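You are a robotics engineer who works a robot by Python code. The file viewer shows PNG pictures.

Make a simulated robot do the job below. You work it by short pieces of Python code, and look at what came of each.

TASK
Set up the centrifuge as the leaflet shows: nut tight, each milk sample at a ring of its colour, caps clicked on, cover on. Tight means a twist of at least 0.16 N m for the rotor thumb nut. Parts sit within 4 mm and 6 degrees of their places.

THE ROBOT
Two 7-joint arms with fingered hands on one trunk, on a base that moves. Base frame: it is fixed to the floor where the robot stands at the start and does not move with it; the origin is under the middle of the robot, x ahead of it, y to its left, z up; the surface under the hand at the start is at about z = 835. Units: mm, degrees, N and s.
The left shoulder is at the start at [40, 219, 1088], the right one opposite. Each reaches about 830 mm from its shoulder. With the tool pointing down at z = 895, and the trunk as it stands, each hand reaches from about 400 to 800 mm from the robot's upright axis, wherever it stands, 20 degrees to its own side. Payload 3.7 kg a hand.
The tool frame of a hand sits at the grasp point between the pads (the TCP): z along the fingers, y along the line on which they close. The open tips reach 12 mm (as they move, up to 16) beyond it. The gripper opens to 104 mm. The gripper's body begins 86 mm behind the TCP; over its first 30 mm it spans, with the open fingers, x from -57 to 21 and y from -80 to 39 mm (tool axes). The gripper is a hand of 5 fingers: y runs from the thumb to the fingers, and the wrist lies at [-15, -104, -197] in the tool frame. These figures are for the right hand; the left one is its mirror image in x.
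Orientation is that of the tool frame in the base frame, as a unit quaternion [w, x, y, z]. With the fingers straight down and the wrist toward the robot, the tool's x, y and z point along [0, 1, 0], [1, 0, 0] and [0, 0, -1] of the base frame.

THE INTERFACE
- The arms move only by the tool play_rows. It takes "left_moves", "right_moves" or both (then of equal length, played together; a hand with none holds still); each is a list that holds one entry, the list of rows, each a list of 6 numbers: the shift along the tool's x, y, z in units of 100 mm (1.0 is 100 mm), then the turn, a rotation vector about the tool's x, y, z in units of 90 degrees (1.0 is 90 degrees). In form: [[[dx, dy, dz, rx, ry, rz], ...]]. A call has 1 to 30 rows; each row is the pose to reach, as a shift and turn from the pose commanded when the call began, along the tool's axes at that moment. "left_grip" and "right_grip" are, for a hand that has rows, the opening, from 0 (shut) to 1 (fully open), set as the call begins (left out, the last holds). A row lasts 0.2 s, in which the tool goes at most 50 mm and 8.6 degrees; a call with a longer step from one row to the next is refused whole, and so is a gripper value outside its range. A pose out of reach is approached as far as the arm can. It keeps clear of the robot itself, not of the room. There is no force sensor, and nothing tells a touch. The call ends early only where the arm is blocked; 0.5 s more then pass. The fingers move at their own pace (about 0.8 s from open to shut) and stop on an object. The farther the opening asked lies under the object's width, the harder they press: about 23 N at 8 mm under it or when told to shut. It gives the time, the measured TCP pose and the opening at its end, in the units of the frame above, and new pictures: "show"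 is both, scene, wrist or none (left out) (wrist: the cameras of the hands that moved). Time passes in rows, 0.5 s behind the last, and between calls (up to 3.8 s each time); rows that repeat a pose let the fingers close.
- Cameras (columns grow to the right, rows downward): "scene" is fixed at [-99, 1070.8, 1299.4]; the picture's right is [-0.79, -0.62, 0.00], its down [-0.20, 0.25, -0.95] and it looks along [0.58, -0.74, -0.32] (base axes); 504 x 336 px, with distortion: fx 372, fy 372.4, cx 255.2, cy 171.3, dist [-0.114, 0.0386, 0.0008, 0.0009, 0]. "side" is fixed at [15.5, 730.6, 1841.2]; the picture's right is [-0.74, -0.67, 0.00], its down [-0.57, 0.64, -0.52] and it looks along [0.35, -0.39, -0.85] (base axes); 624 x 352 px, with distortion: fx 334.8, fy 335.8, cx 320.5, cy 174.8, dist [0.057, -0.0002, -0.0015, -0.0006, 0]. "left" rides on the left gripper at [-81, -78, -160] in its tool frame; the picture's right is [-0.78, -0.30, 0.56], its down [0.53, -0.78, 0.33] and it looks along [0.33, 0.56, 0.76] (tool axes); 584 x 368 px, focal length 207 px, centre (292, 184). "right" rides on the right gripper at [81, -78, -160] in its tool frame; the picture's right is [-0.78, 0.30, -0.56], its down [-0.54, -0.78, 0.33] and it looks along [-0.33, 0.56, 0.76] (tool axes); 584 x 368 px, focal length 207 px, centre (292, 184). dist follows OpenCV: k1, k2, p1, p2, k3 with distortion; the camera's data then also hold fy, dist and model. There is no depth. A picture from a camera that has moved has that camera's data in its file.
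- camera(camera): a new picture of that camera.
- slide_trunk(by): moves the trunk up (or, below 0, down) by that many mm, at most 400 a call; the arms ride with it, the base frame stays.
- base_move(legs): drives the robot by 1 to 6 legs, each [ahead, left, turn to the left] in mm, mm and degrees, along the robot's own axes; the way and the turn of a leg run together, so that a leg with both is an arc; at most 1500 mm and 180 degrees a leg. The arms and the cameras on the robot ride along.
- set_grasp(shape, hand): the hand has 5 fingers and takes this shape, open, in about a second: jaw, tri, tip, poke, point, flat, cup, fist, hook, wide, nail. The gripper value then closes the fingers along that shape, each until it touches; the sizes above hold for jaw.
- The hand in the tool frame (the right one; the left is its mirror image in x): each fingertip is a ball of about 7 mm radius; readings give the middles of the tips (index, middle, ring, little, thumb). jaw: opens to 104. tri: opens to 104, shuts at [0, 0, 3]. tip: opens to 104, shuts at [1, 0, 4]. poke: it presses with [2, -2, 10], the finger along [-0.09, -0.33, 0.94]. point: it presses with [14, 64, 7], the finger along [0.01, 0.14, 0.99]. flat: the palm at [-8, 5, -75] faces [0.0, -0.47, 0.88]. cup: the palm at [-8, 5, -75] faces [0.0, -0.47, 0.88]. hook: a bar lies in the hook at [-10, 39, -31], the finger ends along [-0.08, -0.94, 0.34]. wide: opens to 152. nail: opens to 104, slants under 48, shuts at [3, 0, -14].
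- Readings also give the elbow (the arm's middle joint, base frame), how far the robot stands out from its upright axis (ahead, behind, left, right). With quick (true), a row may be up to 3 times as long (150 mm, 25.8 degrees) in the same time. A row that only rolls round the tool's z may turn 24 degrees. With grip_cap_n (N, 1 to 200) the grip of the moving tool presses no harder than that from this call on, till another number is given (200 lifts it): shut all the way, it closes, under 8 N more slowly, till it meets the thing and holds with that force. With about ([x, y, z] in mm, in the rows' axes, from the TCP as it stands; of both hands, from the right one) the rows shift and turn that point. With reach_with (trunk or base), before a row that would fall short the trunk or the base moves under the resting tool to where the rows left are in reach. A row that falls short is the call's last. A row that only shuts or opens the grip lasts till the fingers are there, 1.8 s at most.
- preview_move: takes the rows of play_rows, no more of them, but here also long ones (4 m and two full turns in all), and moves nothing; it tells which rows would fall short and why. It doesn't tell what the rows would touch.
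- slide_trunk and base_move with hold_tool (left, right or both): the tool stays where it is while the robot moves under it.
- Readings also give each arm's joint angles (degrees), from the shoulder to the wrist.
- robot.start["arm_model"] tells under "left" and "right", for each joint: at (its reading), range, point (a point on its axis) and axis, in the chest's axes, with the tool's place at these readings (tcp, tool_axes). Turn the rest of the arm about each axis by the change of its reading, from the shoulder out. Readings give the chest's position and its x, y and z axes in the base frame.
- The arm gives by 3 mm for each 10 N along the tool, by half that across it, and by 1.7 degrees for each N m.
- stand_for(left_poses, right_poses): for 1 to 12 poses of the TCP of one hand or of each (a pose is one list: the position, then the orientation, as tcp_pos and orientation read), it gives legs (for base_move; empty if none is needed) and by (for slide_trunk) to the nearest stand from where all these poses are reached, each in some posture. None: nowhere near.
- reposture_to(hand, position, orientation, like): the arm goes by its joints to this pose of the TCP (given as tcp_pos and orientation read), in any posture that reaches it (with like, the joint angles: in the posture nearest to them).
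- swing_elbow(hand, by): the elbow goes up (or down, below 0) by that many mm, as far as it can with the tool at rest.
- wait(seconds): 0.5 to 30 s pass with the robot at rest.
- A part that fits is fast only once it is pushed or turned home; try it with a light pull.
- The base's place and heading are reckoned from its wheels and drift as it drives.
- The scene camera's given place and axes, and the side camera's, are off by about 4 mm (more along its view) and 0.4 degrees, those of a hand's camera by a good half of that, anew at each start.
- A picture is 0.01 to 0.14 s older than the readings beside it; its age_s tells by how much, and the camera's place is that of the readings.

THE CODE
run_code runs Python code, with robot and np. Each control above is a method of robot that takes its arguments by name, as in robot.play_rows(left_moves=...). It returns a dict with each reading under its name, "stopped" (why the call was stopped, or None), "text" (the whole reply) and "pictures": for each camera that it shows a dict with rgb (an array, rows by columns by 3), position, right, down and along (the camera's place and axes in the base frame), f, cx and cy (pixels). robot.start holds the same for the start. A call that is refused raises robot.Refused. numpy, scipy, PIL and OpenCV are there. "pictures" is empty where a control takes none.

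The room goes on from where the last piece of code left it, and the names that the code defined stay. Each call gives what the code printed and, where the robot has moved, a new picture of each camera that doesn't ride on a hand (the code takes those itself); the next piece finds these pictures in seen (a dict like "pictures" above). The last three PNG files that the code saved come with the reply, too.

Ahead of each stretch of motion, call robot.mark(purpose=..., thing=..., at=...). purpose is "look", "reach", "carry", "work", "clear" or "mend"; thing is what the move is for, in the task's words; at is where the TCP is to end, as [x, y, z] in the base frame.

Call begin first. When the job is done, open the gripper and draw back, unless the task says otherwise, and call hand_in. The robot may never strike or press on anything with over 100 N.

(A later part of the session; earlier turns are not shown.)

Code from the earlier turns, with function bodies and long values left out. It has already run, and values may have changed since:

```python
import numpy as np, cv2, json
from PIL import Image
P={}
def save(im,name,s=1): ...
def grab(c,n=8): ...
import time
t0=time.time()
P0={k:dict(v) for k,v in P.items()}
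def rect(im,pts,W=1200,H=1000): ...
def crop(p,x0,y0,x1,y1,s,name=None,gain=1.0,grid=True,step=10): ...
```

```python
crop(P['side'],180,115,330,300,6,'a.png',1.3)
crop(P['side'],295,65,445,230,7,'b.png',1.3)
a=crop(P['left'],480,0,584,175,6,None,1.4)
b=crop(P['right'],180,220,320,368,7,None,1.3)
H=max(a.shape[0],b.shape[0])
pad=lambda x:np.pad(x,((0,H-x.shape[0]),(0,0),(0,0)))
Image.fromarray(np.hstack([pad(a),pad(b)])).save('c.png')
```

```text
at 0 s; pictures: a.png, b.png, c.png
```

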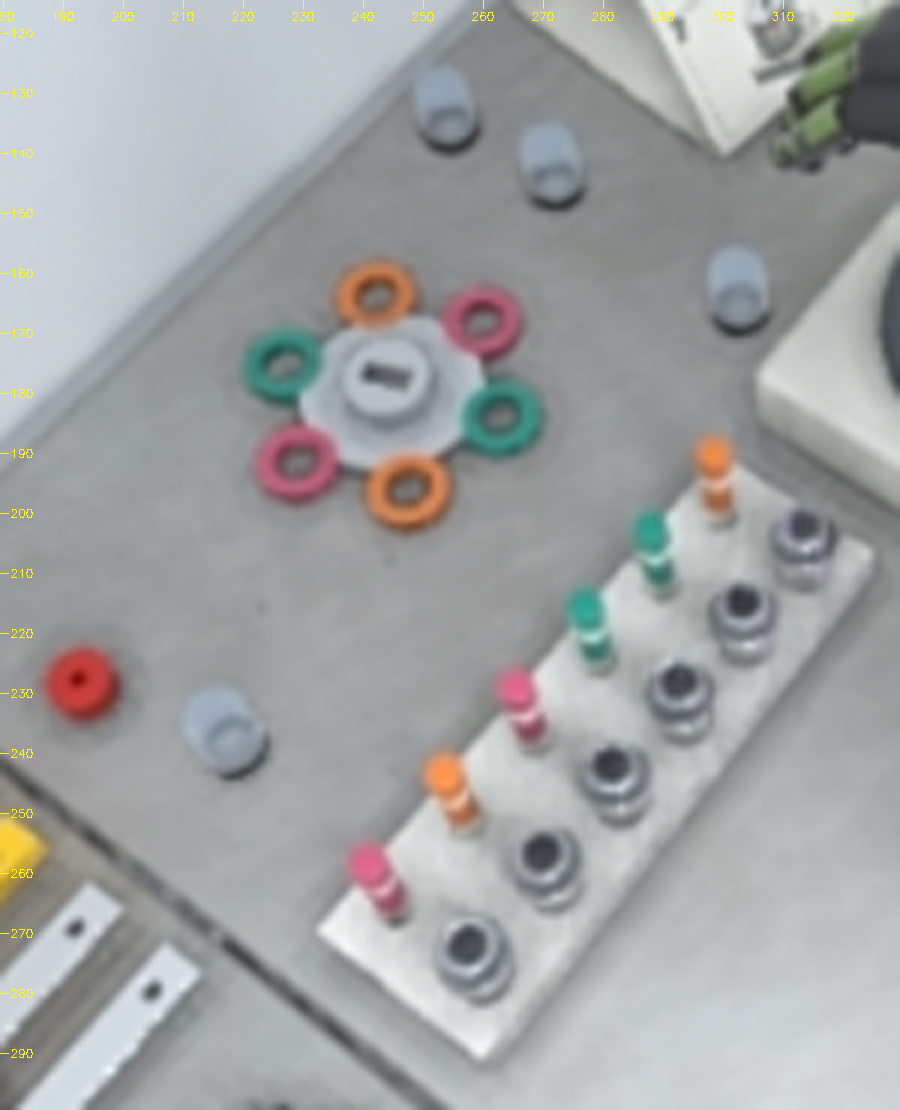

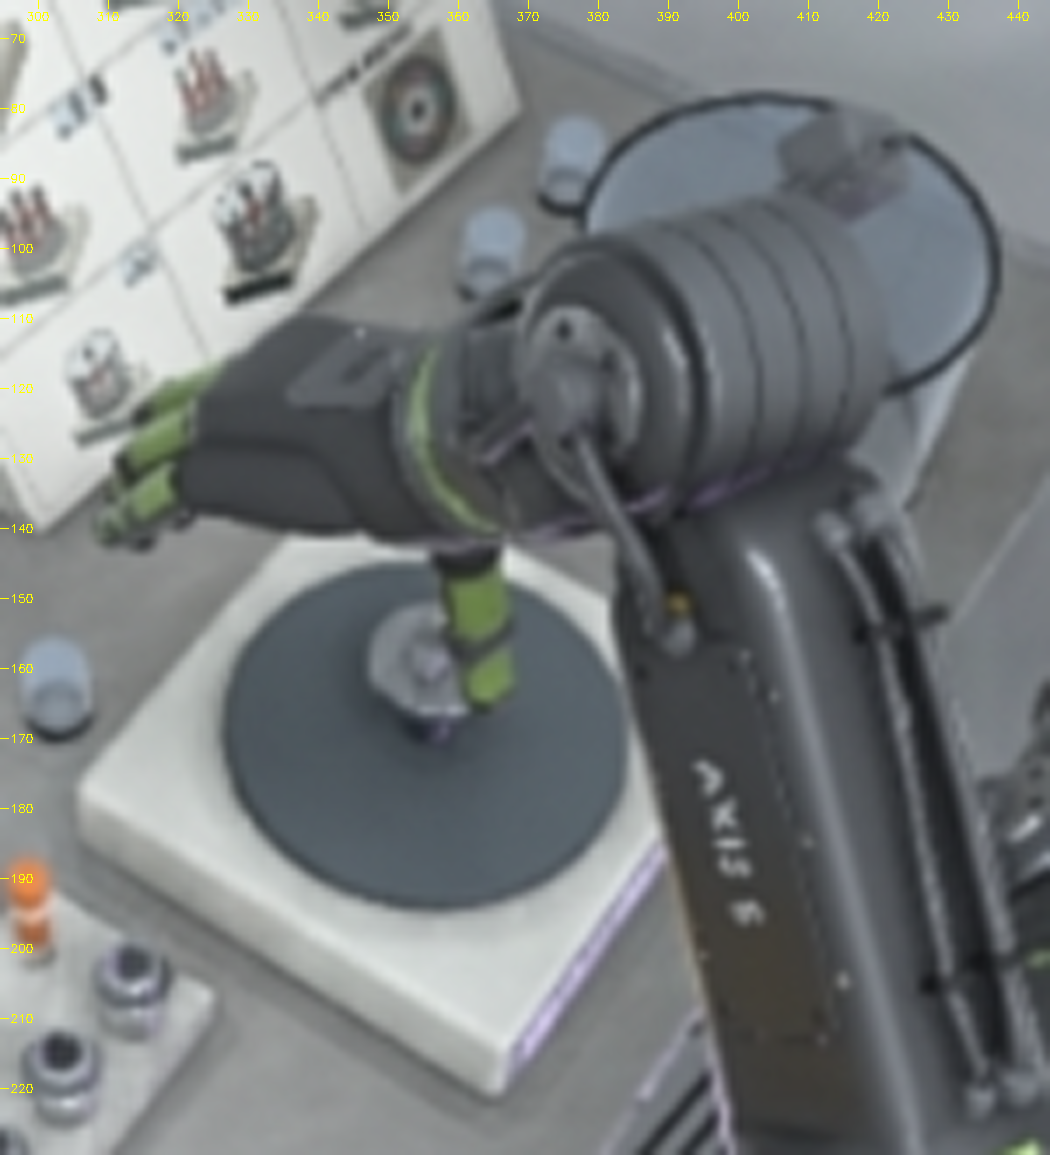

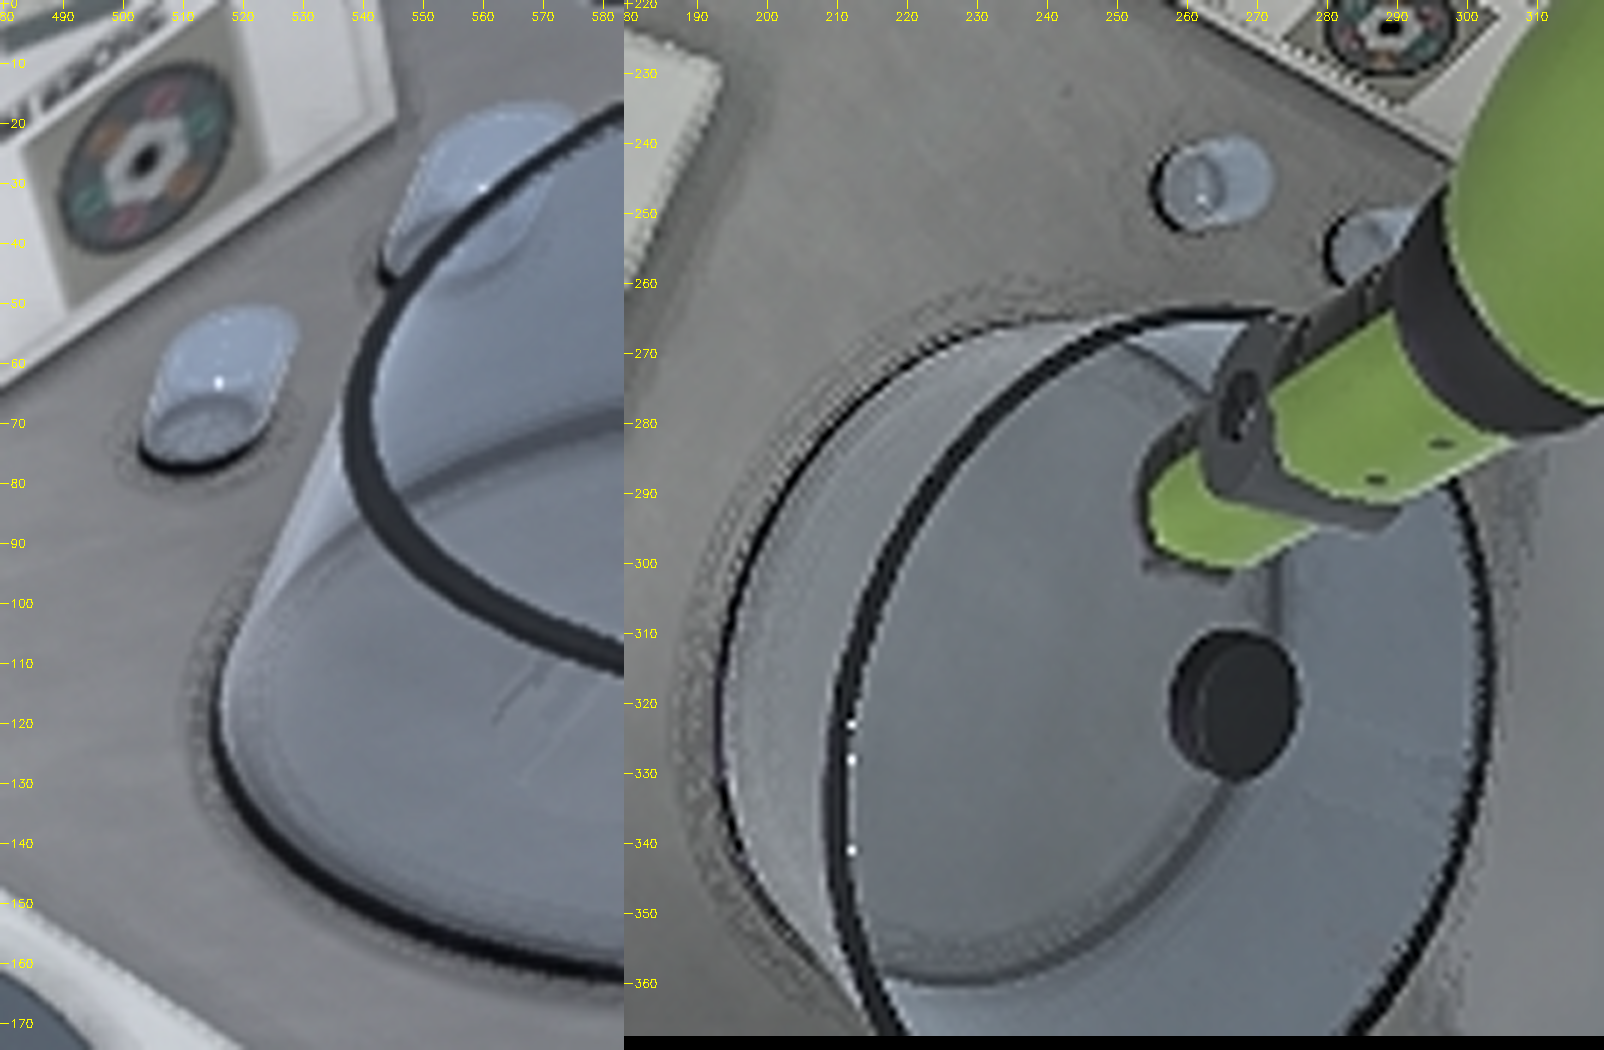

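```python
from scipy.spatial.transform import Rotation as Rot
from scipy.optimize import least_squares
np.set_printoptions(precision=2,suppress=True,linewidth=160)
def camR(p):
    R=np.array([p['right'],p['down'],p['along']],float).T
    U,S,Vt=np.linalg.svd(R); return U@Vt
def corr(p,d):
    # d: 3 shift (camera axes), 3 rot deg (camera axes)
    q=dict(p); R=camR(p)
    q['position']=np.array(p['position'])+R@np.array(d[:3])
    R2=R@Rot.from_rotvec(np.radians(d[3:6])).as_matrix()
    q['right'],q['down'],q['along']=R2.T
    return q
def proj(p,X):
    X=np.asarray(X,float); R=np.array([p['right'],p['down'],p['along']],float).T
    c=(X-p['position'])@R
    x=c[...,0]/c[...,2]; y=c[...,1]/c[...,2]
    if 'dist' in p:
        k1,k2,p1,p2,k3=p['dist']; r2=x*x+y*y; g=1+k1*r2+k2*r2*r2+k3*r2**3
        x,y=x*g+2*p1*x*y+p2*(r2+2*x*x), y*g+p1*(r2+2*y*y)+2*p2*x*y
    return np.stack([p['f']*x+p['cx']-.5,p.get('fy',p['f'])*y+p['cy']-.5],-1)
def ray(p,uv):
    uv=np.asarray(uv,float)
    x=(uv[...,0]+.5-p['cx'])/p['f']; y=(uv[...,1]+.5-p['cy'])/p.get('fy',p['f'])
    if 'dist' in p:
        k1,k2,p1,p2,k3=p['dist']; xd,yd=x.copy(),y.copy()
        for i in range(20):
            r2=x*x+y*y; g=1+k1*r2+k2*r2*r2+k3*r2**3
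            x,y=(xd-2*p1*x*y-p2*(r2+2*x*x))/g,(yd-p1*(r2+2*y*y)-2*p2*x*y)/g
    d=x[...,None]*np.array(p['right'])+y[...,None]*np.array(p['down'])+np.array(p['along'])
    return d/np.linalg.norm(d,axis=-1,keepdims=True)
def onz(p,uv,z):
    d=ray(p,uv); t=(z-p['position'][2])/d[...,2]
    return p['position']+d*t[...,None]
def tri(obs):
    A=np.zeros((3,3));b=np.zeros(3)
    for p,uv in obs:
        d=ray(p,uv); M=np.eye(3)-np.outer(d,d); A+=M; b+=M@p['position']
    return np.linalg.solve(A,b)
def px(x0,y0,s): return lambda X,Y:(X/s+x0-.5,Y/s+y0-.5)
O={}
def add(cam,f,d):
    for k,v in d.items(): O.setdefault(k,{})[cam]=f(*v)
add('scene',px(170,190,8),dict(rk1=(62,790),rk2=(412,935),rk3=(1032,360),b1=(397,645),b2=(524,542),b3=(638,450),b4=(743,368),b5=(836,293),b6=(922,222),t1=(203,497),t2=(340,408),t3=(461,327),t4=(570,251),t5=(668,185),t6=(760,122),c1=(797,145),lf=(680,78)))
add('scene',px(270,130,8),dict(c2=(295,411),c3=(890,527),c4=(695,795)))
add('scene',px(105,175,9),dict(ro1=(743,355),rp1=(940,376),rg1=(985,468),ro2=(811,545),rp2=(597,522),rg2=(573,424),slot=(772,398),nut=(157,730)))
add('side',px(180,115,6),dict(ro1=(377,294),rp1=(483,320),rg1=(502,415),ro2=(408,488),rp2=(296,461),rg2=(284,364),slot=(387,376),nut=(79,679),b1=(466,944),b2=(542,852),b3=(612,764),b4=(679,682),b5=(743,602),b6=(803,525),t1=(369,861),t2=(444,772),t3=(516,687),t4=(586,607),t5=(651,528),t6=(713,454),rk1=(317,930),rk3=(873,550),c1=(758,378),lf=(724,155)))
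add('left',px(240,100,6),dict(ro1=(417,335),rp1=(498,381),rg1=(479,495),ro2=(377,555),rp2=(303,500),rg2=(325,395),slot=(382,433),nut=(97,662),b6=(660,779),b5=(555,855),b4=(456,924),t6=(572,656),t5=(476,730),t4=(381,800),t3=(292,866),rk4=(662,614),rk3=(817,822),c1=(705,543),c2=(1226,150),c4=(1135,1088),lf=(824,206),fl=(1185,516)))
add('left',px(0,0,2),dict(c3=(1131,413)))
add('right',px(10,60,7),dict(ro1=(724,286),rp1=(681,440),rg1=(411,474),ro2=(170,323),rp2=(245,152),rg2=(527,146),slot=(463,272),rk4=(248,849),c1=(385,876),lf=(1160,790)))
add('right',px(0,180,6),dict(c2=(1163,295),c3=(785,1093),fl=(536,536)))
add('scene',px(270,130,8),dict(fl=(474,400)))
cams=['scene','side','left','right']
names=list(O)
X0=np.array([tri([(P0[c],uv) for c,uv in O[n].items()]) for n in names])
sig={'scene':[3,3,5,.3,.3,.3],'side':[3,3,5,.3,.3,.3],'left':[2,2,2.5,.2,.2,.2],'right':[2,2,2.5,.2,.2,.2]}
def res(v):
    D=v[:24].reshape(4,6); X=v[24:].reshape(-1,3); r=[]
    C={c:corr(P0[c],D[i]) for i,c in enumerate(cams)}
    for n,x in zip(names,X):
        for c,uv in O[n].items(): r+=list((proj(C[c],x)-uv)/0.35)
    for i,c in enumerate(cams): r+=list(D[i]/sig[c])
    return np.array(r)
s=least_squares(res,np.r_[np.zeros(24),X0.ravel()],loss='soft_l1')
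D=s.x[:24].reshape(4,6); XX=dict(zip(names,s.x[24:].reshape(-1,3)))
print(D)
C0={c:corr(P0[c],D[i]) for i,c in enumerate(cams)}
for n in names: print(n,XX[n],{c:np.round(proj(C0[c],XX[n])-uv,1).tolist() for c,uv in O[n].items()})
```

```text
[[-0.89 -0.46 -2.29  0.25 -0.11  0.05]
 [ 0.61 -0.35  1.29 -0.06 -0.04  0.14]
 [-1.22 -0.8  -1.36  0.08  0.07 -0.08]
 [-0.99  1.32  1.99 -0.04 -0.08 -0.08]]
rk1 [387.46 698.   861.39] {'scene': [-0.1, -0.0], 'side': [0.1, 0.0]}
rk2 [-902.26 1884.62 2216.56] {'scene': [-0.0, 0.0]}
rk3 [320.   366.52 859.98] {'scene': [0.4, 0.1], 'side': [0.5, 0.2], 'left': [-1.4, -2.1]}
b1 [311.32 658.62 914.15] {'scene': [-0.2, -0.0], 'side': [0.4, 0.0]}
b2 [317.33 607.02 913.97] {'scene': [0.0, 0.0], 'side': [-0.0, -0.0]}
b3 [323.66 555.31 913.58] {'scene': [0.1, 0.0], 'side': [-0.1, -0.0]}
b4 [328.33 505.09 914.58] {'scene': [-0.0, -0.2], 'side': [-0.2, 0.2], 'left': [0.3, 0.0]}
b5 [334.4  453.65 914.54] {'scene': [-0.0, -0.2], 'side': [-0.4, 0.3], 'left': [0.4, 0.0]}
b6 [340.94 401.41 914.9 ] {'scene': [-0.2, -0.2], 'side': [-0.2, 0.1], 'left': [0.6, 0.2]}
t1 [366.32 664.91 935.15] {'scene': [0.1, 0.0], 'side': [-0.1, -0.0]}
t2 [371.85 613.74 934.67] {'scene': [-0.1, -0.0], 'side': [0.1, 0.0]}
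t3 [378.12 561.85 933.43] {'scene': [0.0, 0.1], 'side': [0.3, -0.1], 'left': [-0.3, -0.1]}
t4 [383.83 510.47 933.66] {'scene': [0.1, 0.2], 'side': [0.0, -0.3], 'left': [-0.3, 0.0]}
t5 [390.26 458.81 932.9 ] {'scene': [0.2, 0.2], 'side': [0.1, -0.1], 'left': [-0.3, -0.1]}
t6 [395.95 407.78 933.84] {'scene': [-0.1, 0.0], 'side': [0.1, -0.2], 'left': [-0.0, 0.1]}
c1 [427.62 343.05 893.24] {'scene': [0.3, 0.4], 'side': [-0.0, -0.2], 'left': [0.5, -0.3], 'right': [-0.2, -0.6]}
lf [575.29 219.22 838.48] {'scene': [0.1, -0.0], 'side': [0.0, 0.3], 'left': [-0.1, -0.1], 'right': [0.1, -0.0]}
c2 [455.78 108.69 895.78] {'scene': [-0.4, -0.1], 'left': [-0.1, 0.0], 'right': [0.1, 0.7]}
c3 [222.42  82.68 896.12] {'scene': [-0.2, 0.0], 'left': [0.3, 0.0], 'right': [-0.2, -0.3]}
c4 [194.26 316.41 894.79] {'scene': [-0.1, -0.0], 'left': [0.0, 0.0]}
ro1 [656.15 430.91 841.75] {'scene': [0.1, -0.0], 'side': [-0.0, 0.1], 'left': [-0.1, 0.2], 'right': [0.2, -0.1]}
rp1 [596.87 401.61 841.38] {'scene': [0.0, -0.1], 'side': [-0.1, 0.1], 'left': [-0.1, 0.1], 'right': [0.1, 0.1]}
rg1 [541.49 438.47 841.68] {'scene': [-0.0, -0.2], 'side': [-0.1, 0.1], 'left': [0.0, 0.1], 'right': [0.1, 0.1]}
ro2 [546.06 504.92 841.83] {'scene': [-0.0, -0.0], 'side': [-0.0, 0.0], 'left': [-0.0, -0.2], 'right': [-0.1, 0.1]}
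rp2 [605.43 534.63 841.67] {'scene': [-0.2, -0.0], 'side': [0.1, -0.0], 'left': [0.2, -0.1], 'right': [-0.1, 0.0]}
rg2 [660.58 497.74 841.6 ] {'scene': [-0.1, 0.0], 'side': [-0.0, -0.2], 'left': [-0.0, 0.1], 'right': [-0.0, 0.1]}
slot [601.32 467.96 856.97] {'scene': [-0.0, 0.1], 'side': [-0.1, -0.2], 'left': [0.2, -0.2], 'right': [-0.2, 0.0]}
nut [581.13 695.08 857.1 ] {'scene': [0.0, 0.0], 'side': [-0.1, -0.1], 'left': [0.0, 0.1]}
rk4 [424.24 380.59 859.13] {'left': [0.0, 0.0], 'right': [-0.0, -0.0]}
fl [324.6  212.38 959.52] {'left': [-0.6, 0.2], 'right': [0.2, 0.1], 'scene': [0.4, -0.1]}
at 0 s; pictures: none, as the robot has not moved
```

```python
from scipy.ndimage import map_coordinates, gaussian_filter
def circ(c,r,n=72,a0=0,a1=360):
    a=np.radians(np.linspace(a0,a1,n,endpoint=(a1-a0<360)))
    return np.array(c,float)+r*np.stack([np.cos(a),np.sin(a),0*a],1)
def overlay(p,curves,box,s,name=None,gain=1.2,cols=None,dots=True):
    x0,y0,x1,y1=box; x0=int(max(0,x0));y0=int(max(0,y0))
    c=crop(p,x0,y0,x1,y1,s,None,gain)
    pal=[(255,0,0),(0,255,0),(0,128,255),(255,255,0),(255,0,255),(0,255,255)]
    for i,cv_ in enumerate(curves):
        uv=(proj(p,np.atleast_2d(cv_))-[x0,y0]+.5)*s
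        col=pal[i%6] if cols is None else cols[i]
        for u in uv:
            if np.all(np.abs(u)<1e4): cv2.circle(c,(int(u[0]),int(u[1])),1,col,-1)
    if name: Image.fromarray(c).save(name)
    return c
def around(p,X,R):
    u=proj(p,np.array(X,float)); d=np.dot(np.array(X)-p['position'],p['along']); h=R*p['f']/d
    return (int(u[0]-h),int(u[1]-h),int(u[0]+h)+1,int(u[1]+h)+1)
def tile(ims,name,ncol=2):
    H=max(i.shape[0] for i in ims);W=max(i.shape[1] for i in ims)
    ims=[np.pad(i,((0,H-i.shape[0]),(0,W-i.shape[1]),(0,0))) for i in ims]
    while len(ims)%ncol: ims.append(np.zeros_like(ims[0]))
    Image.fromarray(np.vstack([np.hstack(ims[i:i+ncol]) for i in range(0,len(ims),ncol)])).save(name)
def views(ps,X,R,curves,name,W=600,ncol=2,gain=1.25):
    ims=[]
    for p in ps:
        b=around(p,X,R); s=W/(b[2]-b[0])
        try: ims.append(overlay(p,curves,b,s,None,gain))
        except Exception as e: pass
    tile(ims,name,ncol)
def edges(p,pts,tang,rng=2.0,thr=4):
    im=p['rgb'].astype(np.float32)
    u=proj(p,pts); t=proj(p,pts+0.05*tang)-u; t/=np.linalg.norm(t,axis=1,keepdims=True)+1e-12
    n=np.stack([t[:,1],-t[:,0]],1)
    s=np.arange(-rng-.5,rng+.51,.1)
    xy=u[:,None,:]+s[None,:,None]*n[:,None,:]
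    prof=0
    for o in (-.7,0,.7):
        prof=prof+np.stack([map_coordinates(im[...,k],[xy[...,1]+o*t[:,None,1],xy[...,0]+o*t[:,None,0]],order=3,mode='nearest') for k in range(3)],-1)/3
    g=np.linalg.norm(prof[:,10:]-prof[:,:-10],axis=-1); ss=s[5:-5]
    i=g.argmax(1); gm=g.max(1)
    ok=(gm>thr)&(i>0)&(i<g.shape[1]-1)&(u[:,0]>2)&(u[:,1]>2)&(u[:,0]<im.shape[1]-3)&(u[:,1]<im.shape[0]-3)
    return u+ss[i][:,None]*n,n,ok
def fitmodel(model,x0,rngs=(2.5,1.5,1.0),prior=None,verbose=True):
    # model(x)-> list of (pic, pts, tangents)
    x=np.array(x0,float)
    for rg in rngs:
        E=[edges(p,pts,tg,rg) for p,pts,tg in model(x)]
        def f(v):
            r=[((proj(p,pts)-e)*n).sum(1)[ok] for (p,pts,tg),(e,n,ok) in zip(model(v),E)]
            if prior is not None: r.append(prior(v))
            return np.concatenate(r)
        s=least_squares(f,x,loss='cauchy',f_scale=.3); x=s.x
    if verbose: print(' fit',x,'n',len(s.fun),'med',np.round(np.median(np.abs(s.fun)),2))
    return x
def cmod(p,c,r,n=48,a0=0,a1=360):
    a=np.radians(np.linspace(a0,a1,n,endpoint=(a1-a0<360)))
    return (p,circ(c,r,n,a0,a1),np.stack([-np.sin(a),np.cos(a),0*a],1))
def fitcirc(ps,c,r,**k):
    return fitmodel(lambda v:[cmod(p,v[:3],v[3]) for p in ps],list(c)+[r],**k)
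A4=[C0[c] for c in cams]
print(np.linalg.norm(onz(C0['right'],px(0,180,6)(372,570),959.5)-XX['fl']), np.linalg.norm(onz(C0['right'],px(0,180,6)(970,470),899)-[324.6,212.4,899]))
disc=fitcirc(A4,[324.8,212.6,899],95,rngs=(4,2,1))
fl=fitcirc([C0['left'],C0['right']],XX['fl'],29,rngs=(3,2,1))
views(A4,[324.8,212.6,950],50,[circ(fl[:3],fl[3])],'a.png')
views(A4,[324.8,212.6,910],120,[circ(disc[:3],disc[3])],'b.png')
```

```text
28.466467189679246 96.51505264446696
 fit [325.55 212.24 899.66  97.29] n 169 med 0.18
 fit [325.94 212.03 957.84  30.31] n 95 med 0.19
at 0 s; pictures: a.png, b.png
```

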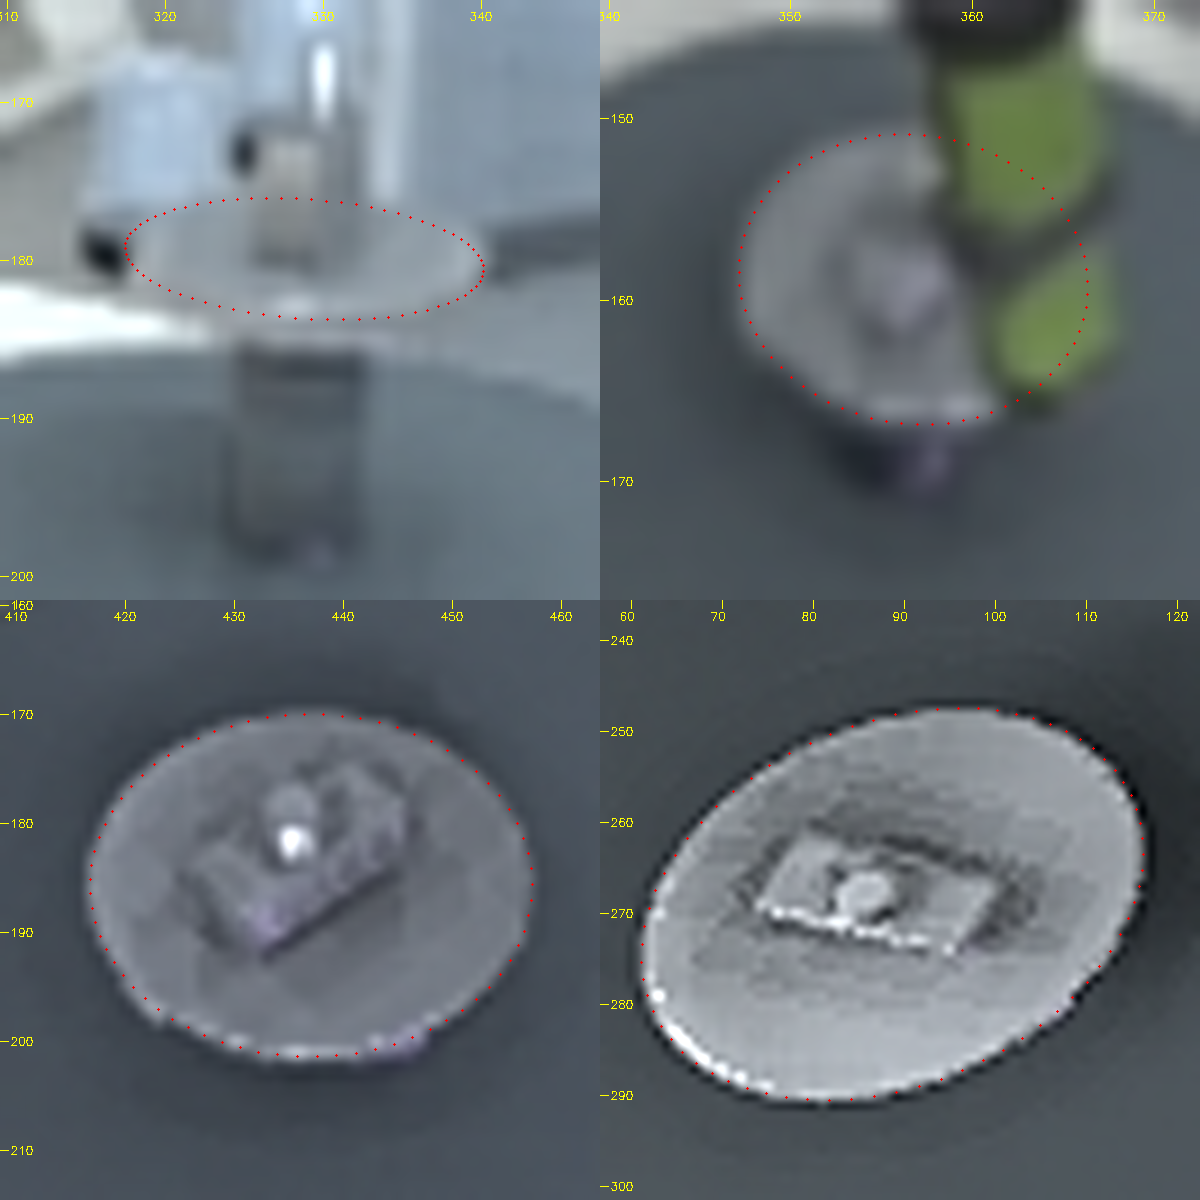

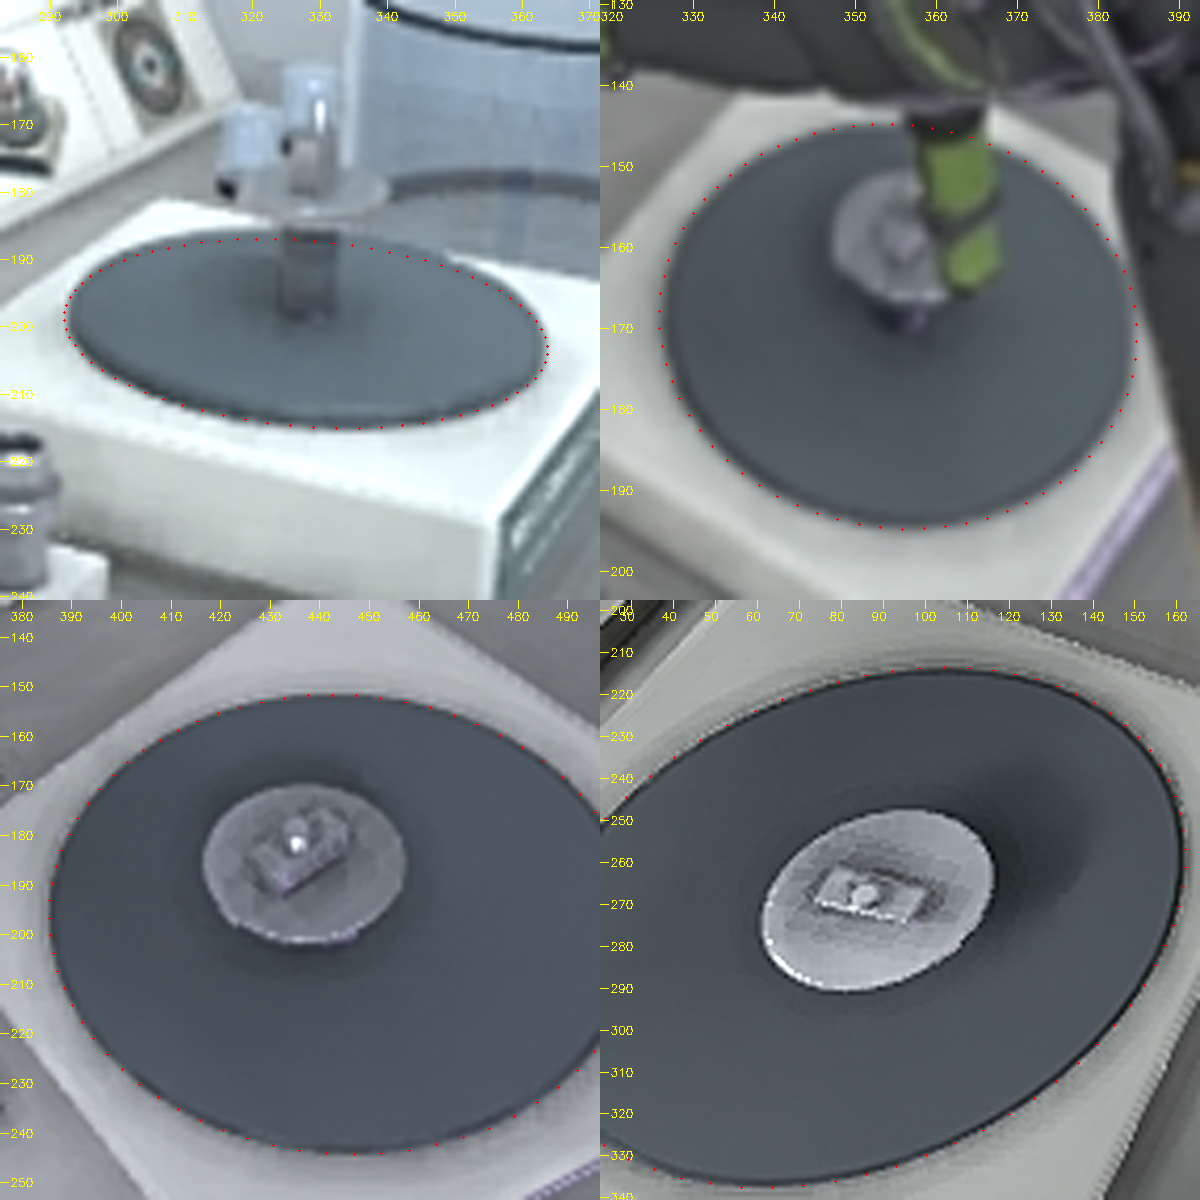

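```python
def ortho(p,c,z,R,s=8,gain=1.25,grid=10):
    # top view, x (ahead) up, y (left) to the left
    n=int(2*R*s); g=(np.arange(n)+.5)/s-R
    X=np.stack([c[0]-g[:,None]+0*g[None,:],c[1]-g[None,:]+0*g[:,None],np.full((n,n),float(z))],-1)
    uv=proj(p,X).astype(np.float32)
    im=cv2.remap(p['rgb'],uv[...,0],uv[...,1],cv2.INTER_CUBIC)
    im=np.ascontiguousarray(np.clip(im*gain,0,255).astype(np.uint8))
    if grid:
        for x in np.arange(np.ceil((c[0]-R)/grid)*grid,c[0]+R,grid):
            Y=int((c[0]-x+R)*s); cv2.line(im,(0,Y),(8,Y),(255,255,0),1); cv2.putText(im,'%d'%x,(10,Y+4),0,.38,(255,255,0),1)
            for y in np.arange(np.ceil((c[1]-R)/grid)*grid,c[1]+R,grid):
                cv2.circle(im,(int((c[1]-y+R)*s),Y),1,(255,255,0),-1)
        for y in np.arange(np.ceil((c[1]-R)/grid)*grid,c[1]+R,grid):
            X_=int((c[1]-y+R)*s); cv2.line(im,(X_,0),(X_,8),(255,255,0),1); cv2.putText(im,'%d'%y,(X_-12,20),0,.38,(255,255,0),1)
    return im
def vplane(p,c,R,s=8,gain=1.25,grid=10,Rz=None):
    # vertical plane through c facing the camera; horizontal offset & z
    d=np.array(c,float)-p['position']; d[2]=0; d/=np.linalg.norm(d); h=np.array([d[1],-d[0],0])
    Rz=Rz or R
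    g=(np.arange(int(2*R*s))+.5)/s-R; gz=(np.arange(int(2*Rz*s))+.5)/s-Rz
    X=np.array(c,float)+g[None,:,None]*h-gz[:,None,None]*np.array([0,0,1.])
    uv=proj(p,X).astype(np.float32)
    im=cv2.remap(p['rgb'],uv[...,0],uv[...,1],cv2.INTER_CUBIC)
    im=np.ascontiguousarray(np.clip(im*gain,0,255).astype(np.uint8))
    for z in np.arange(np.ceil((c[2]-Rz)/grid)*grid,c[2]+Rz,grid):
        Y=int((c[2]-z+Rz)*s); cv2.line(im,(0,Y),(8,Y),(255,255,0),1); cv2.putText(im,'%d'%z,(10,Y+4),0,.38,(255,255,0),1)
        for y in np.arange(np.ceil(-R/grid)*grid,R,grid): cv2.circle(im,(int((y+R)*s),Y),1,(255,0,0) if abs(y)<1e-6 else (255,255,0),-1)
    return im
for c in ['left','right']:
    P0[c]['rgb']=grab(c,24)['rgb']; C0[c]['rgb']=P0[c]['rgb']
SH=np.array([325.6,212.2])
tile([ortho(C0['right'],SH,975,35),ortho(C0['left'],SH,975,35),vplane(C0['scene'],[*SH,970],35),vplane(C0['left'],[*SH,970],35)],'a.png')
RC=XX['slot'][:2]
tile([ortho(p,RC,857,35) for p in A4],'b.png')
tile([ortho(p,RC,841.7,95,3.2,grid=20) for p in A4],'c.png')
```

```text
at 0 s; pictures: a.png, b.png, c.png
```

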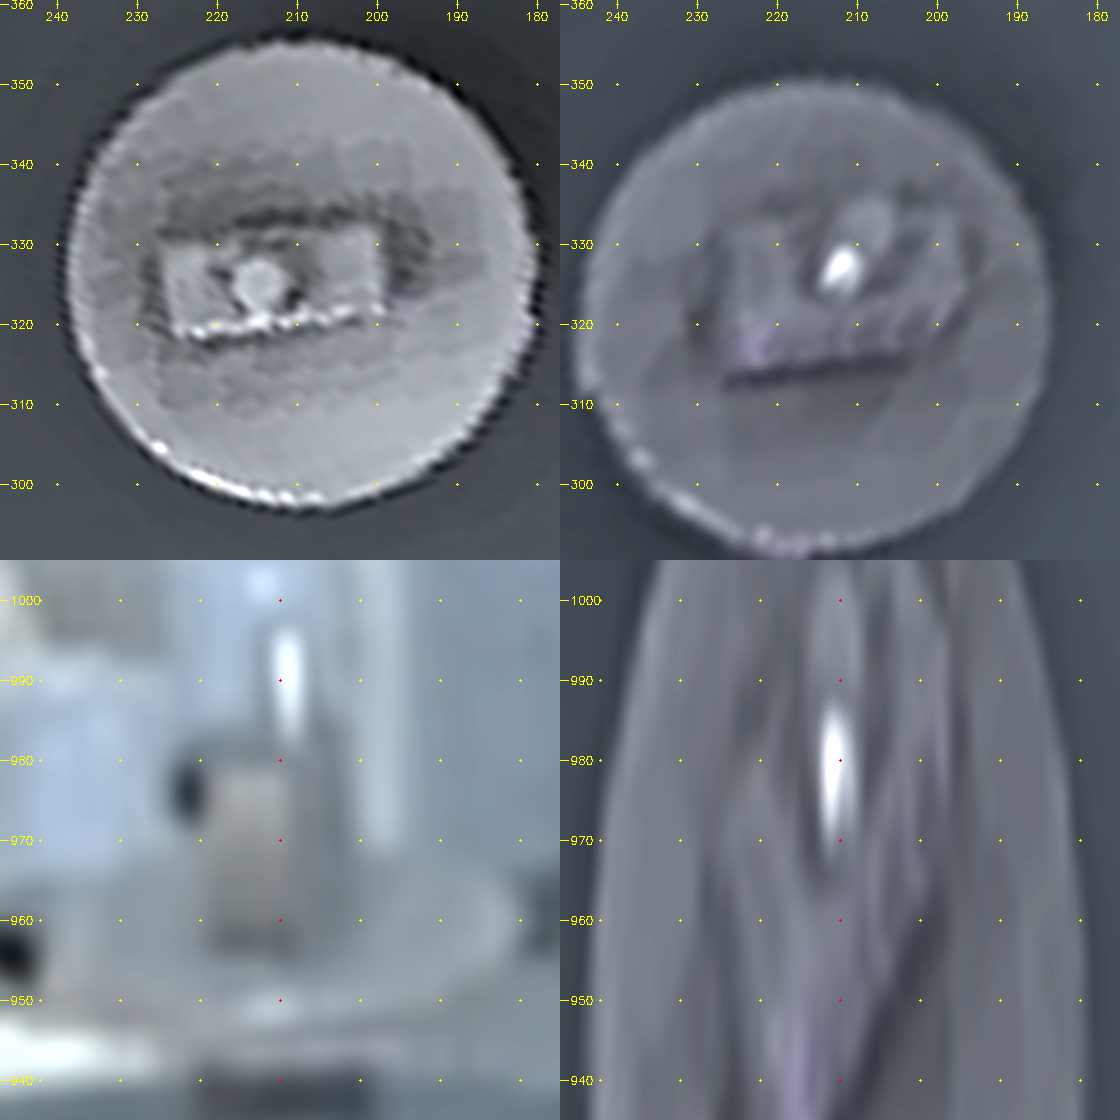

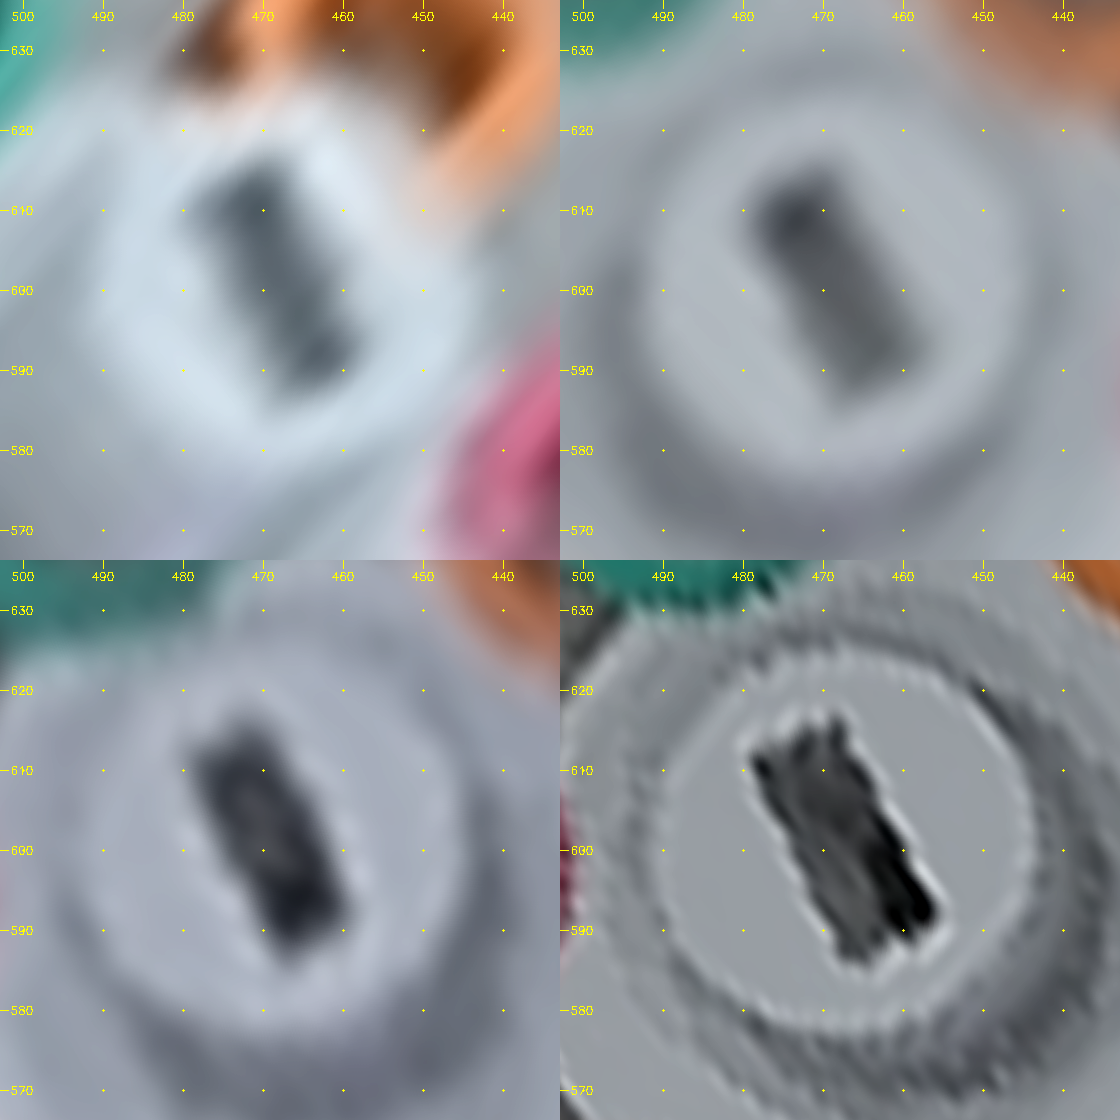

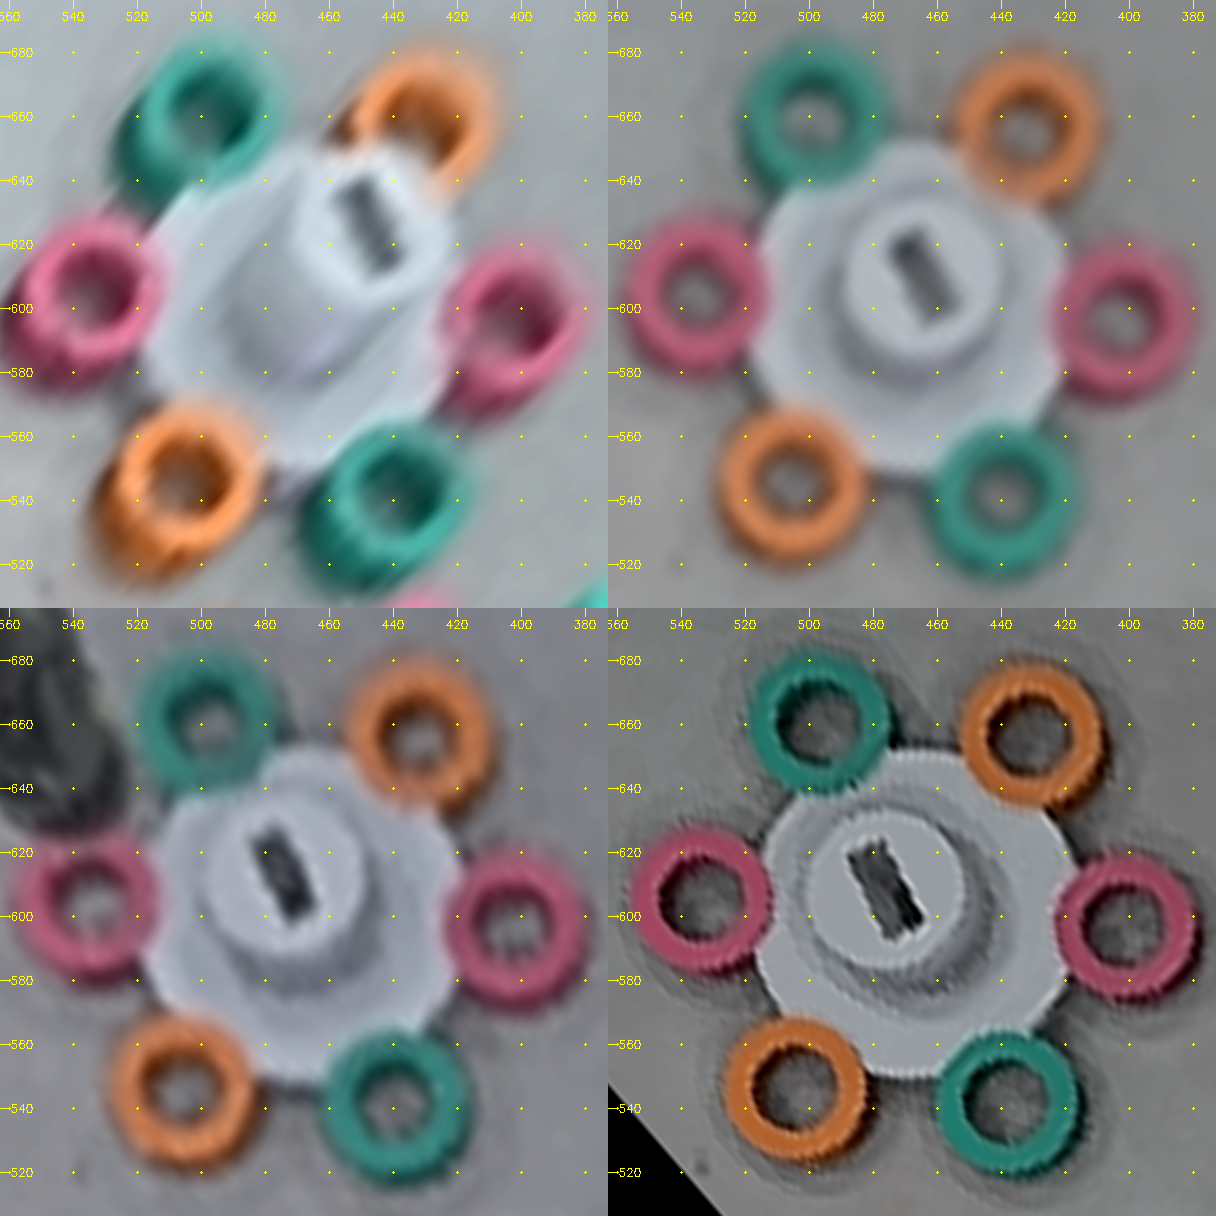

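```python
S=C0['scene']
tile([vplane(S,[*XX['b1'][:2],890],30,10,grid=5,Rz=50),vplane(S,[*XX['t1'][:2],890],30,10,grid=5,Rz=50)],'a.png')
capg=[onz(C0['side'],px(180,115,6)(*u),838) for u in [(450,125),(554,182),(740,302),(234,747)]]+[onz(C0['right'],px(180,220,7)(x-624,y),838) for x,y in [(1190,190),(1362,250)]]
print(np.array(capg))
tile([vplane(S,[*XX['nut'][:2],855],30,10,grid=5,Rz=40),vplane(S,[*capg[3][:2],855],30,10,grid=5,Rz=40)],'b.png')
cv=fitcirc(A4,[*tri([(C0['right'],px(180,220,7)(1244-624,706)),(S,px(270,130,8)(775,100))])[:2],985],103,rngs=(8,6,4,2,1))
print(tri([(C0['right'],px(180,220,7)(1244-624,706)),(S,px(270,130,8)(775,100))]))
tile([vplane(S,[*cv[:2],925],120,4,grid=10,Rz=110),ortho(C0['right'],cv[:2],cv[2],120,3.5,grid=20)],'c.png')
```

```text
[[ 719.98  315.54  838.  ]
 [ 640.11  302.66  838.  ]
 [ 494.81  289.96  838.  ]
 [ 501.48  664.55  838.  ]
 [ 507.78  -81.69  838.  ]
 [ 519.47 -168.28  838.  ]]
 fit [345.15 -91.27 975.74 100.19] n 125 med 0.2
[ 345.39  -87.46 1000.5 ]
at 0 s; pictures: a.png, b.png, c.png
```

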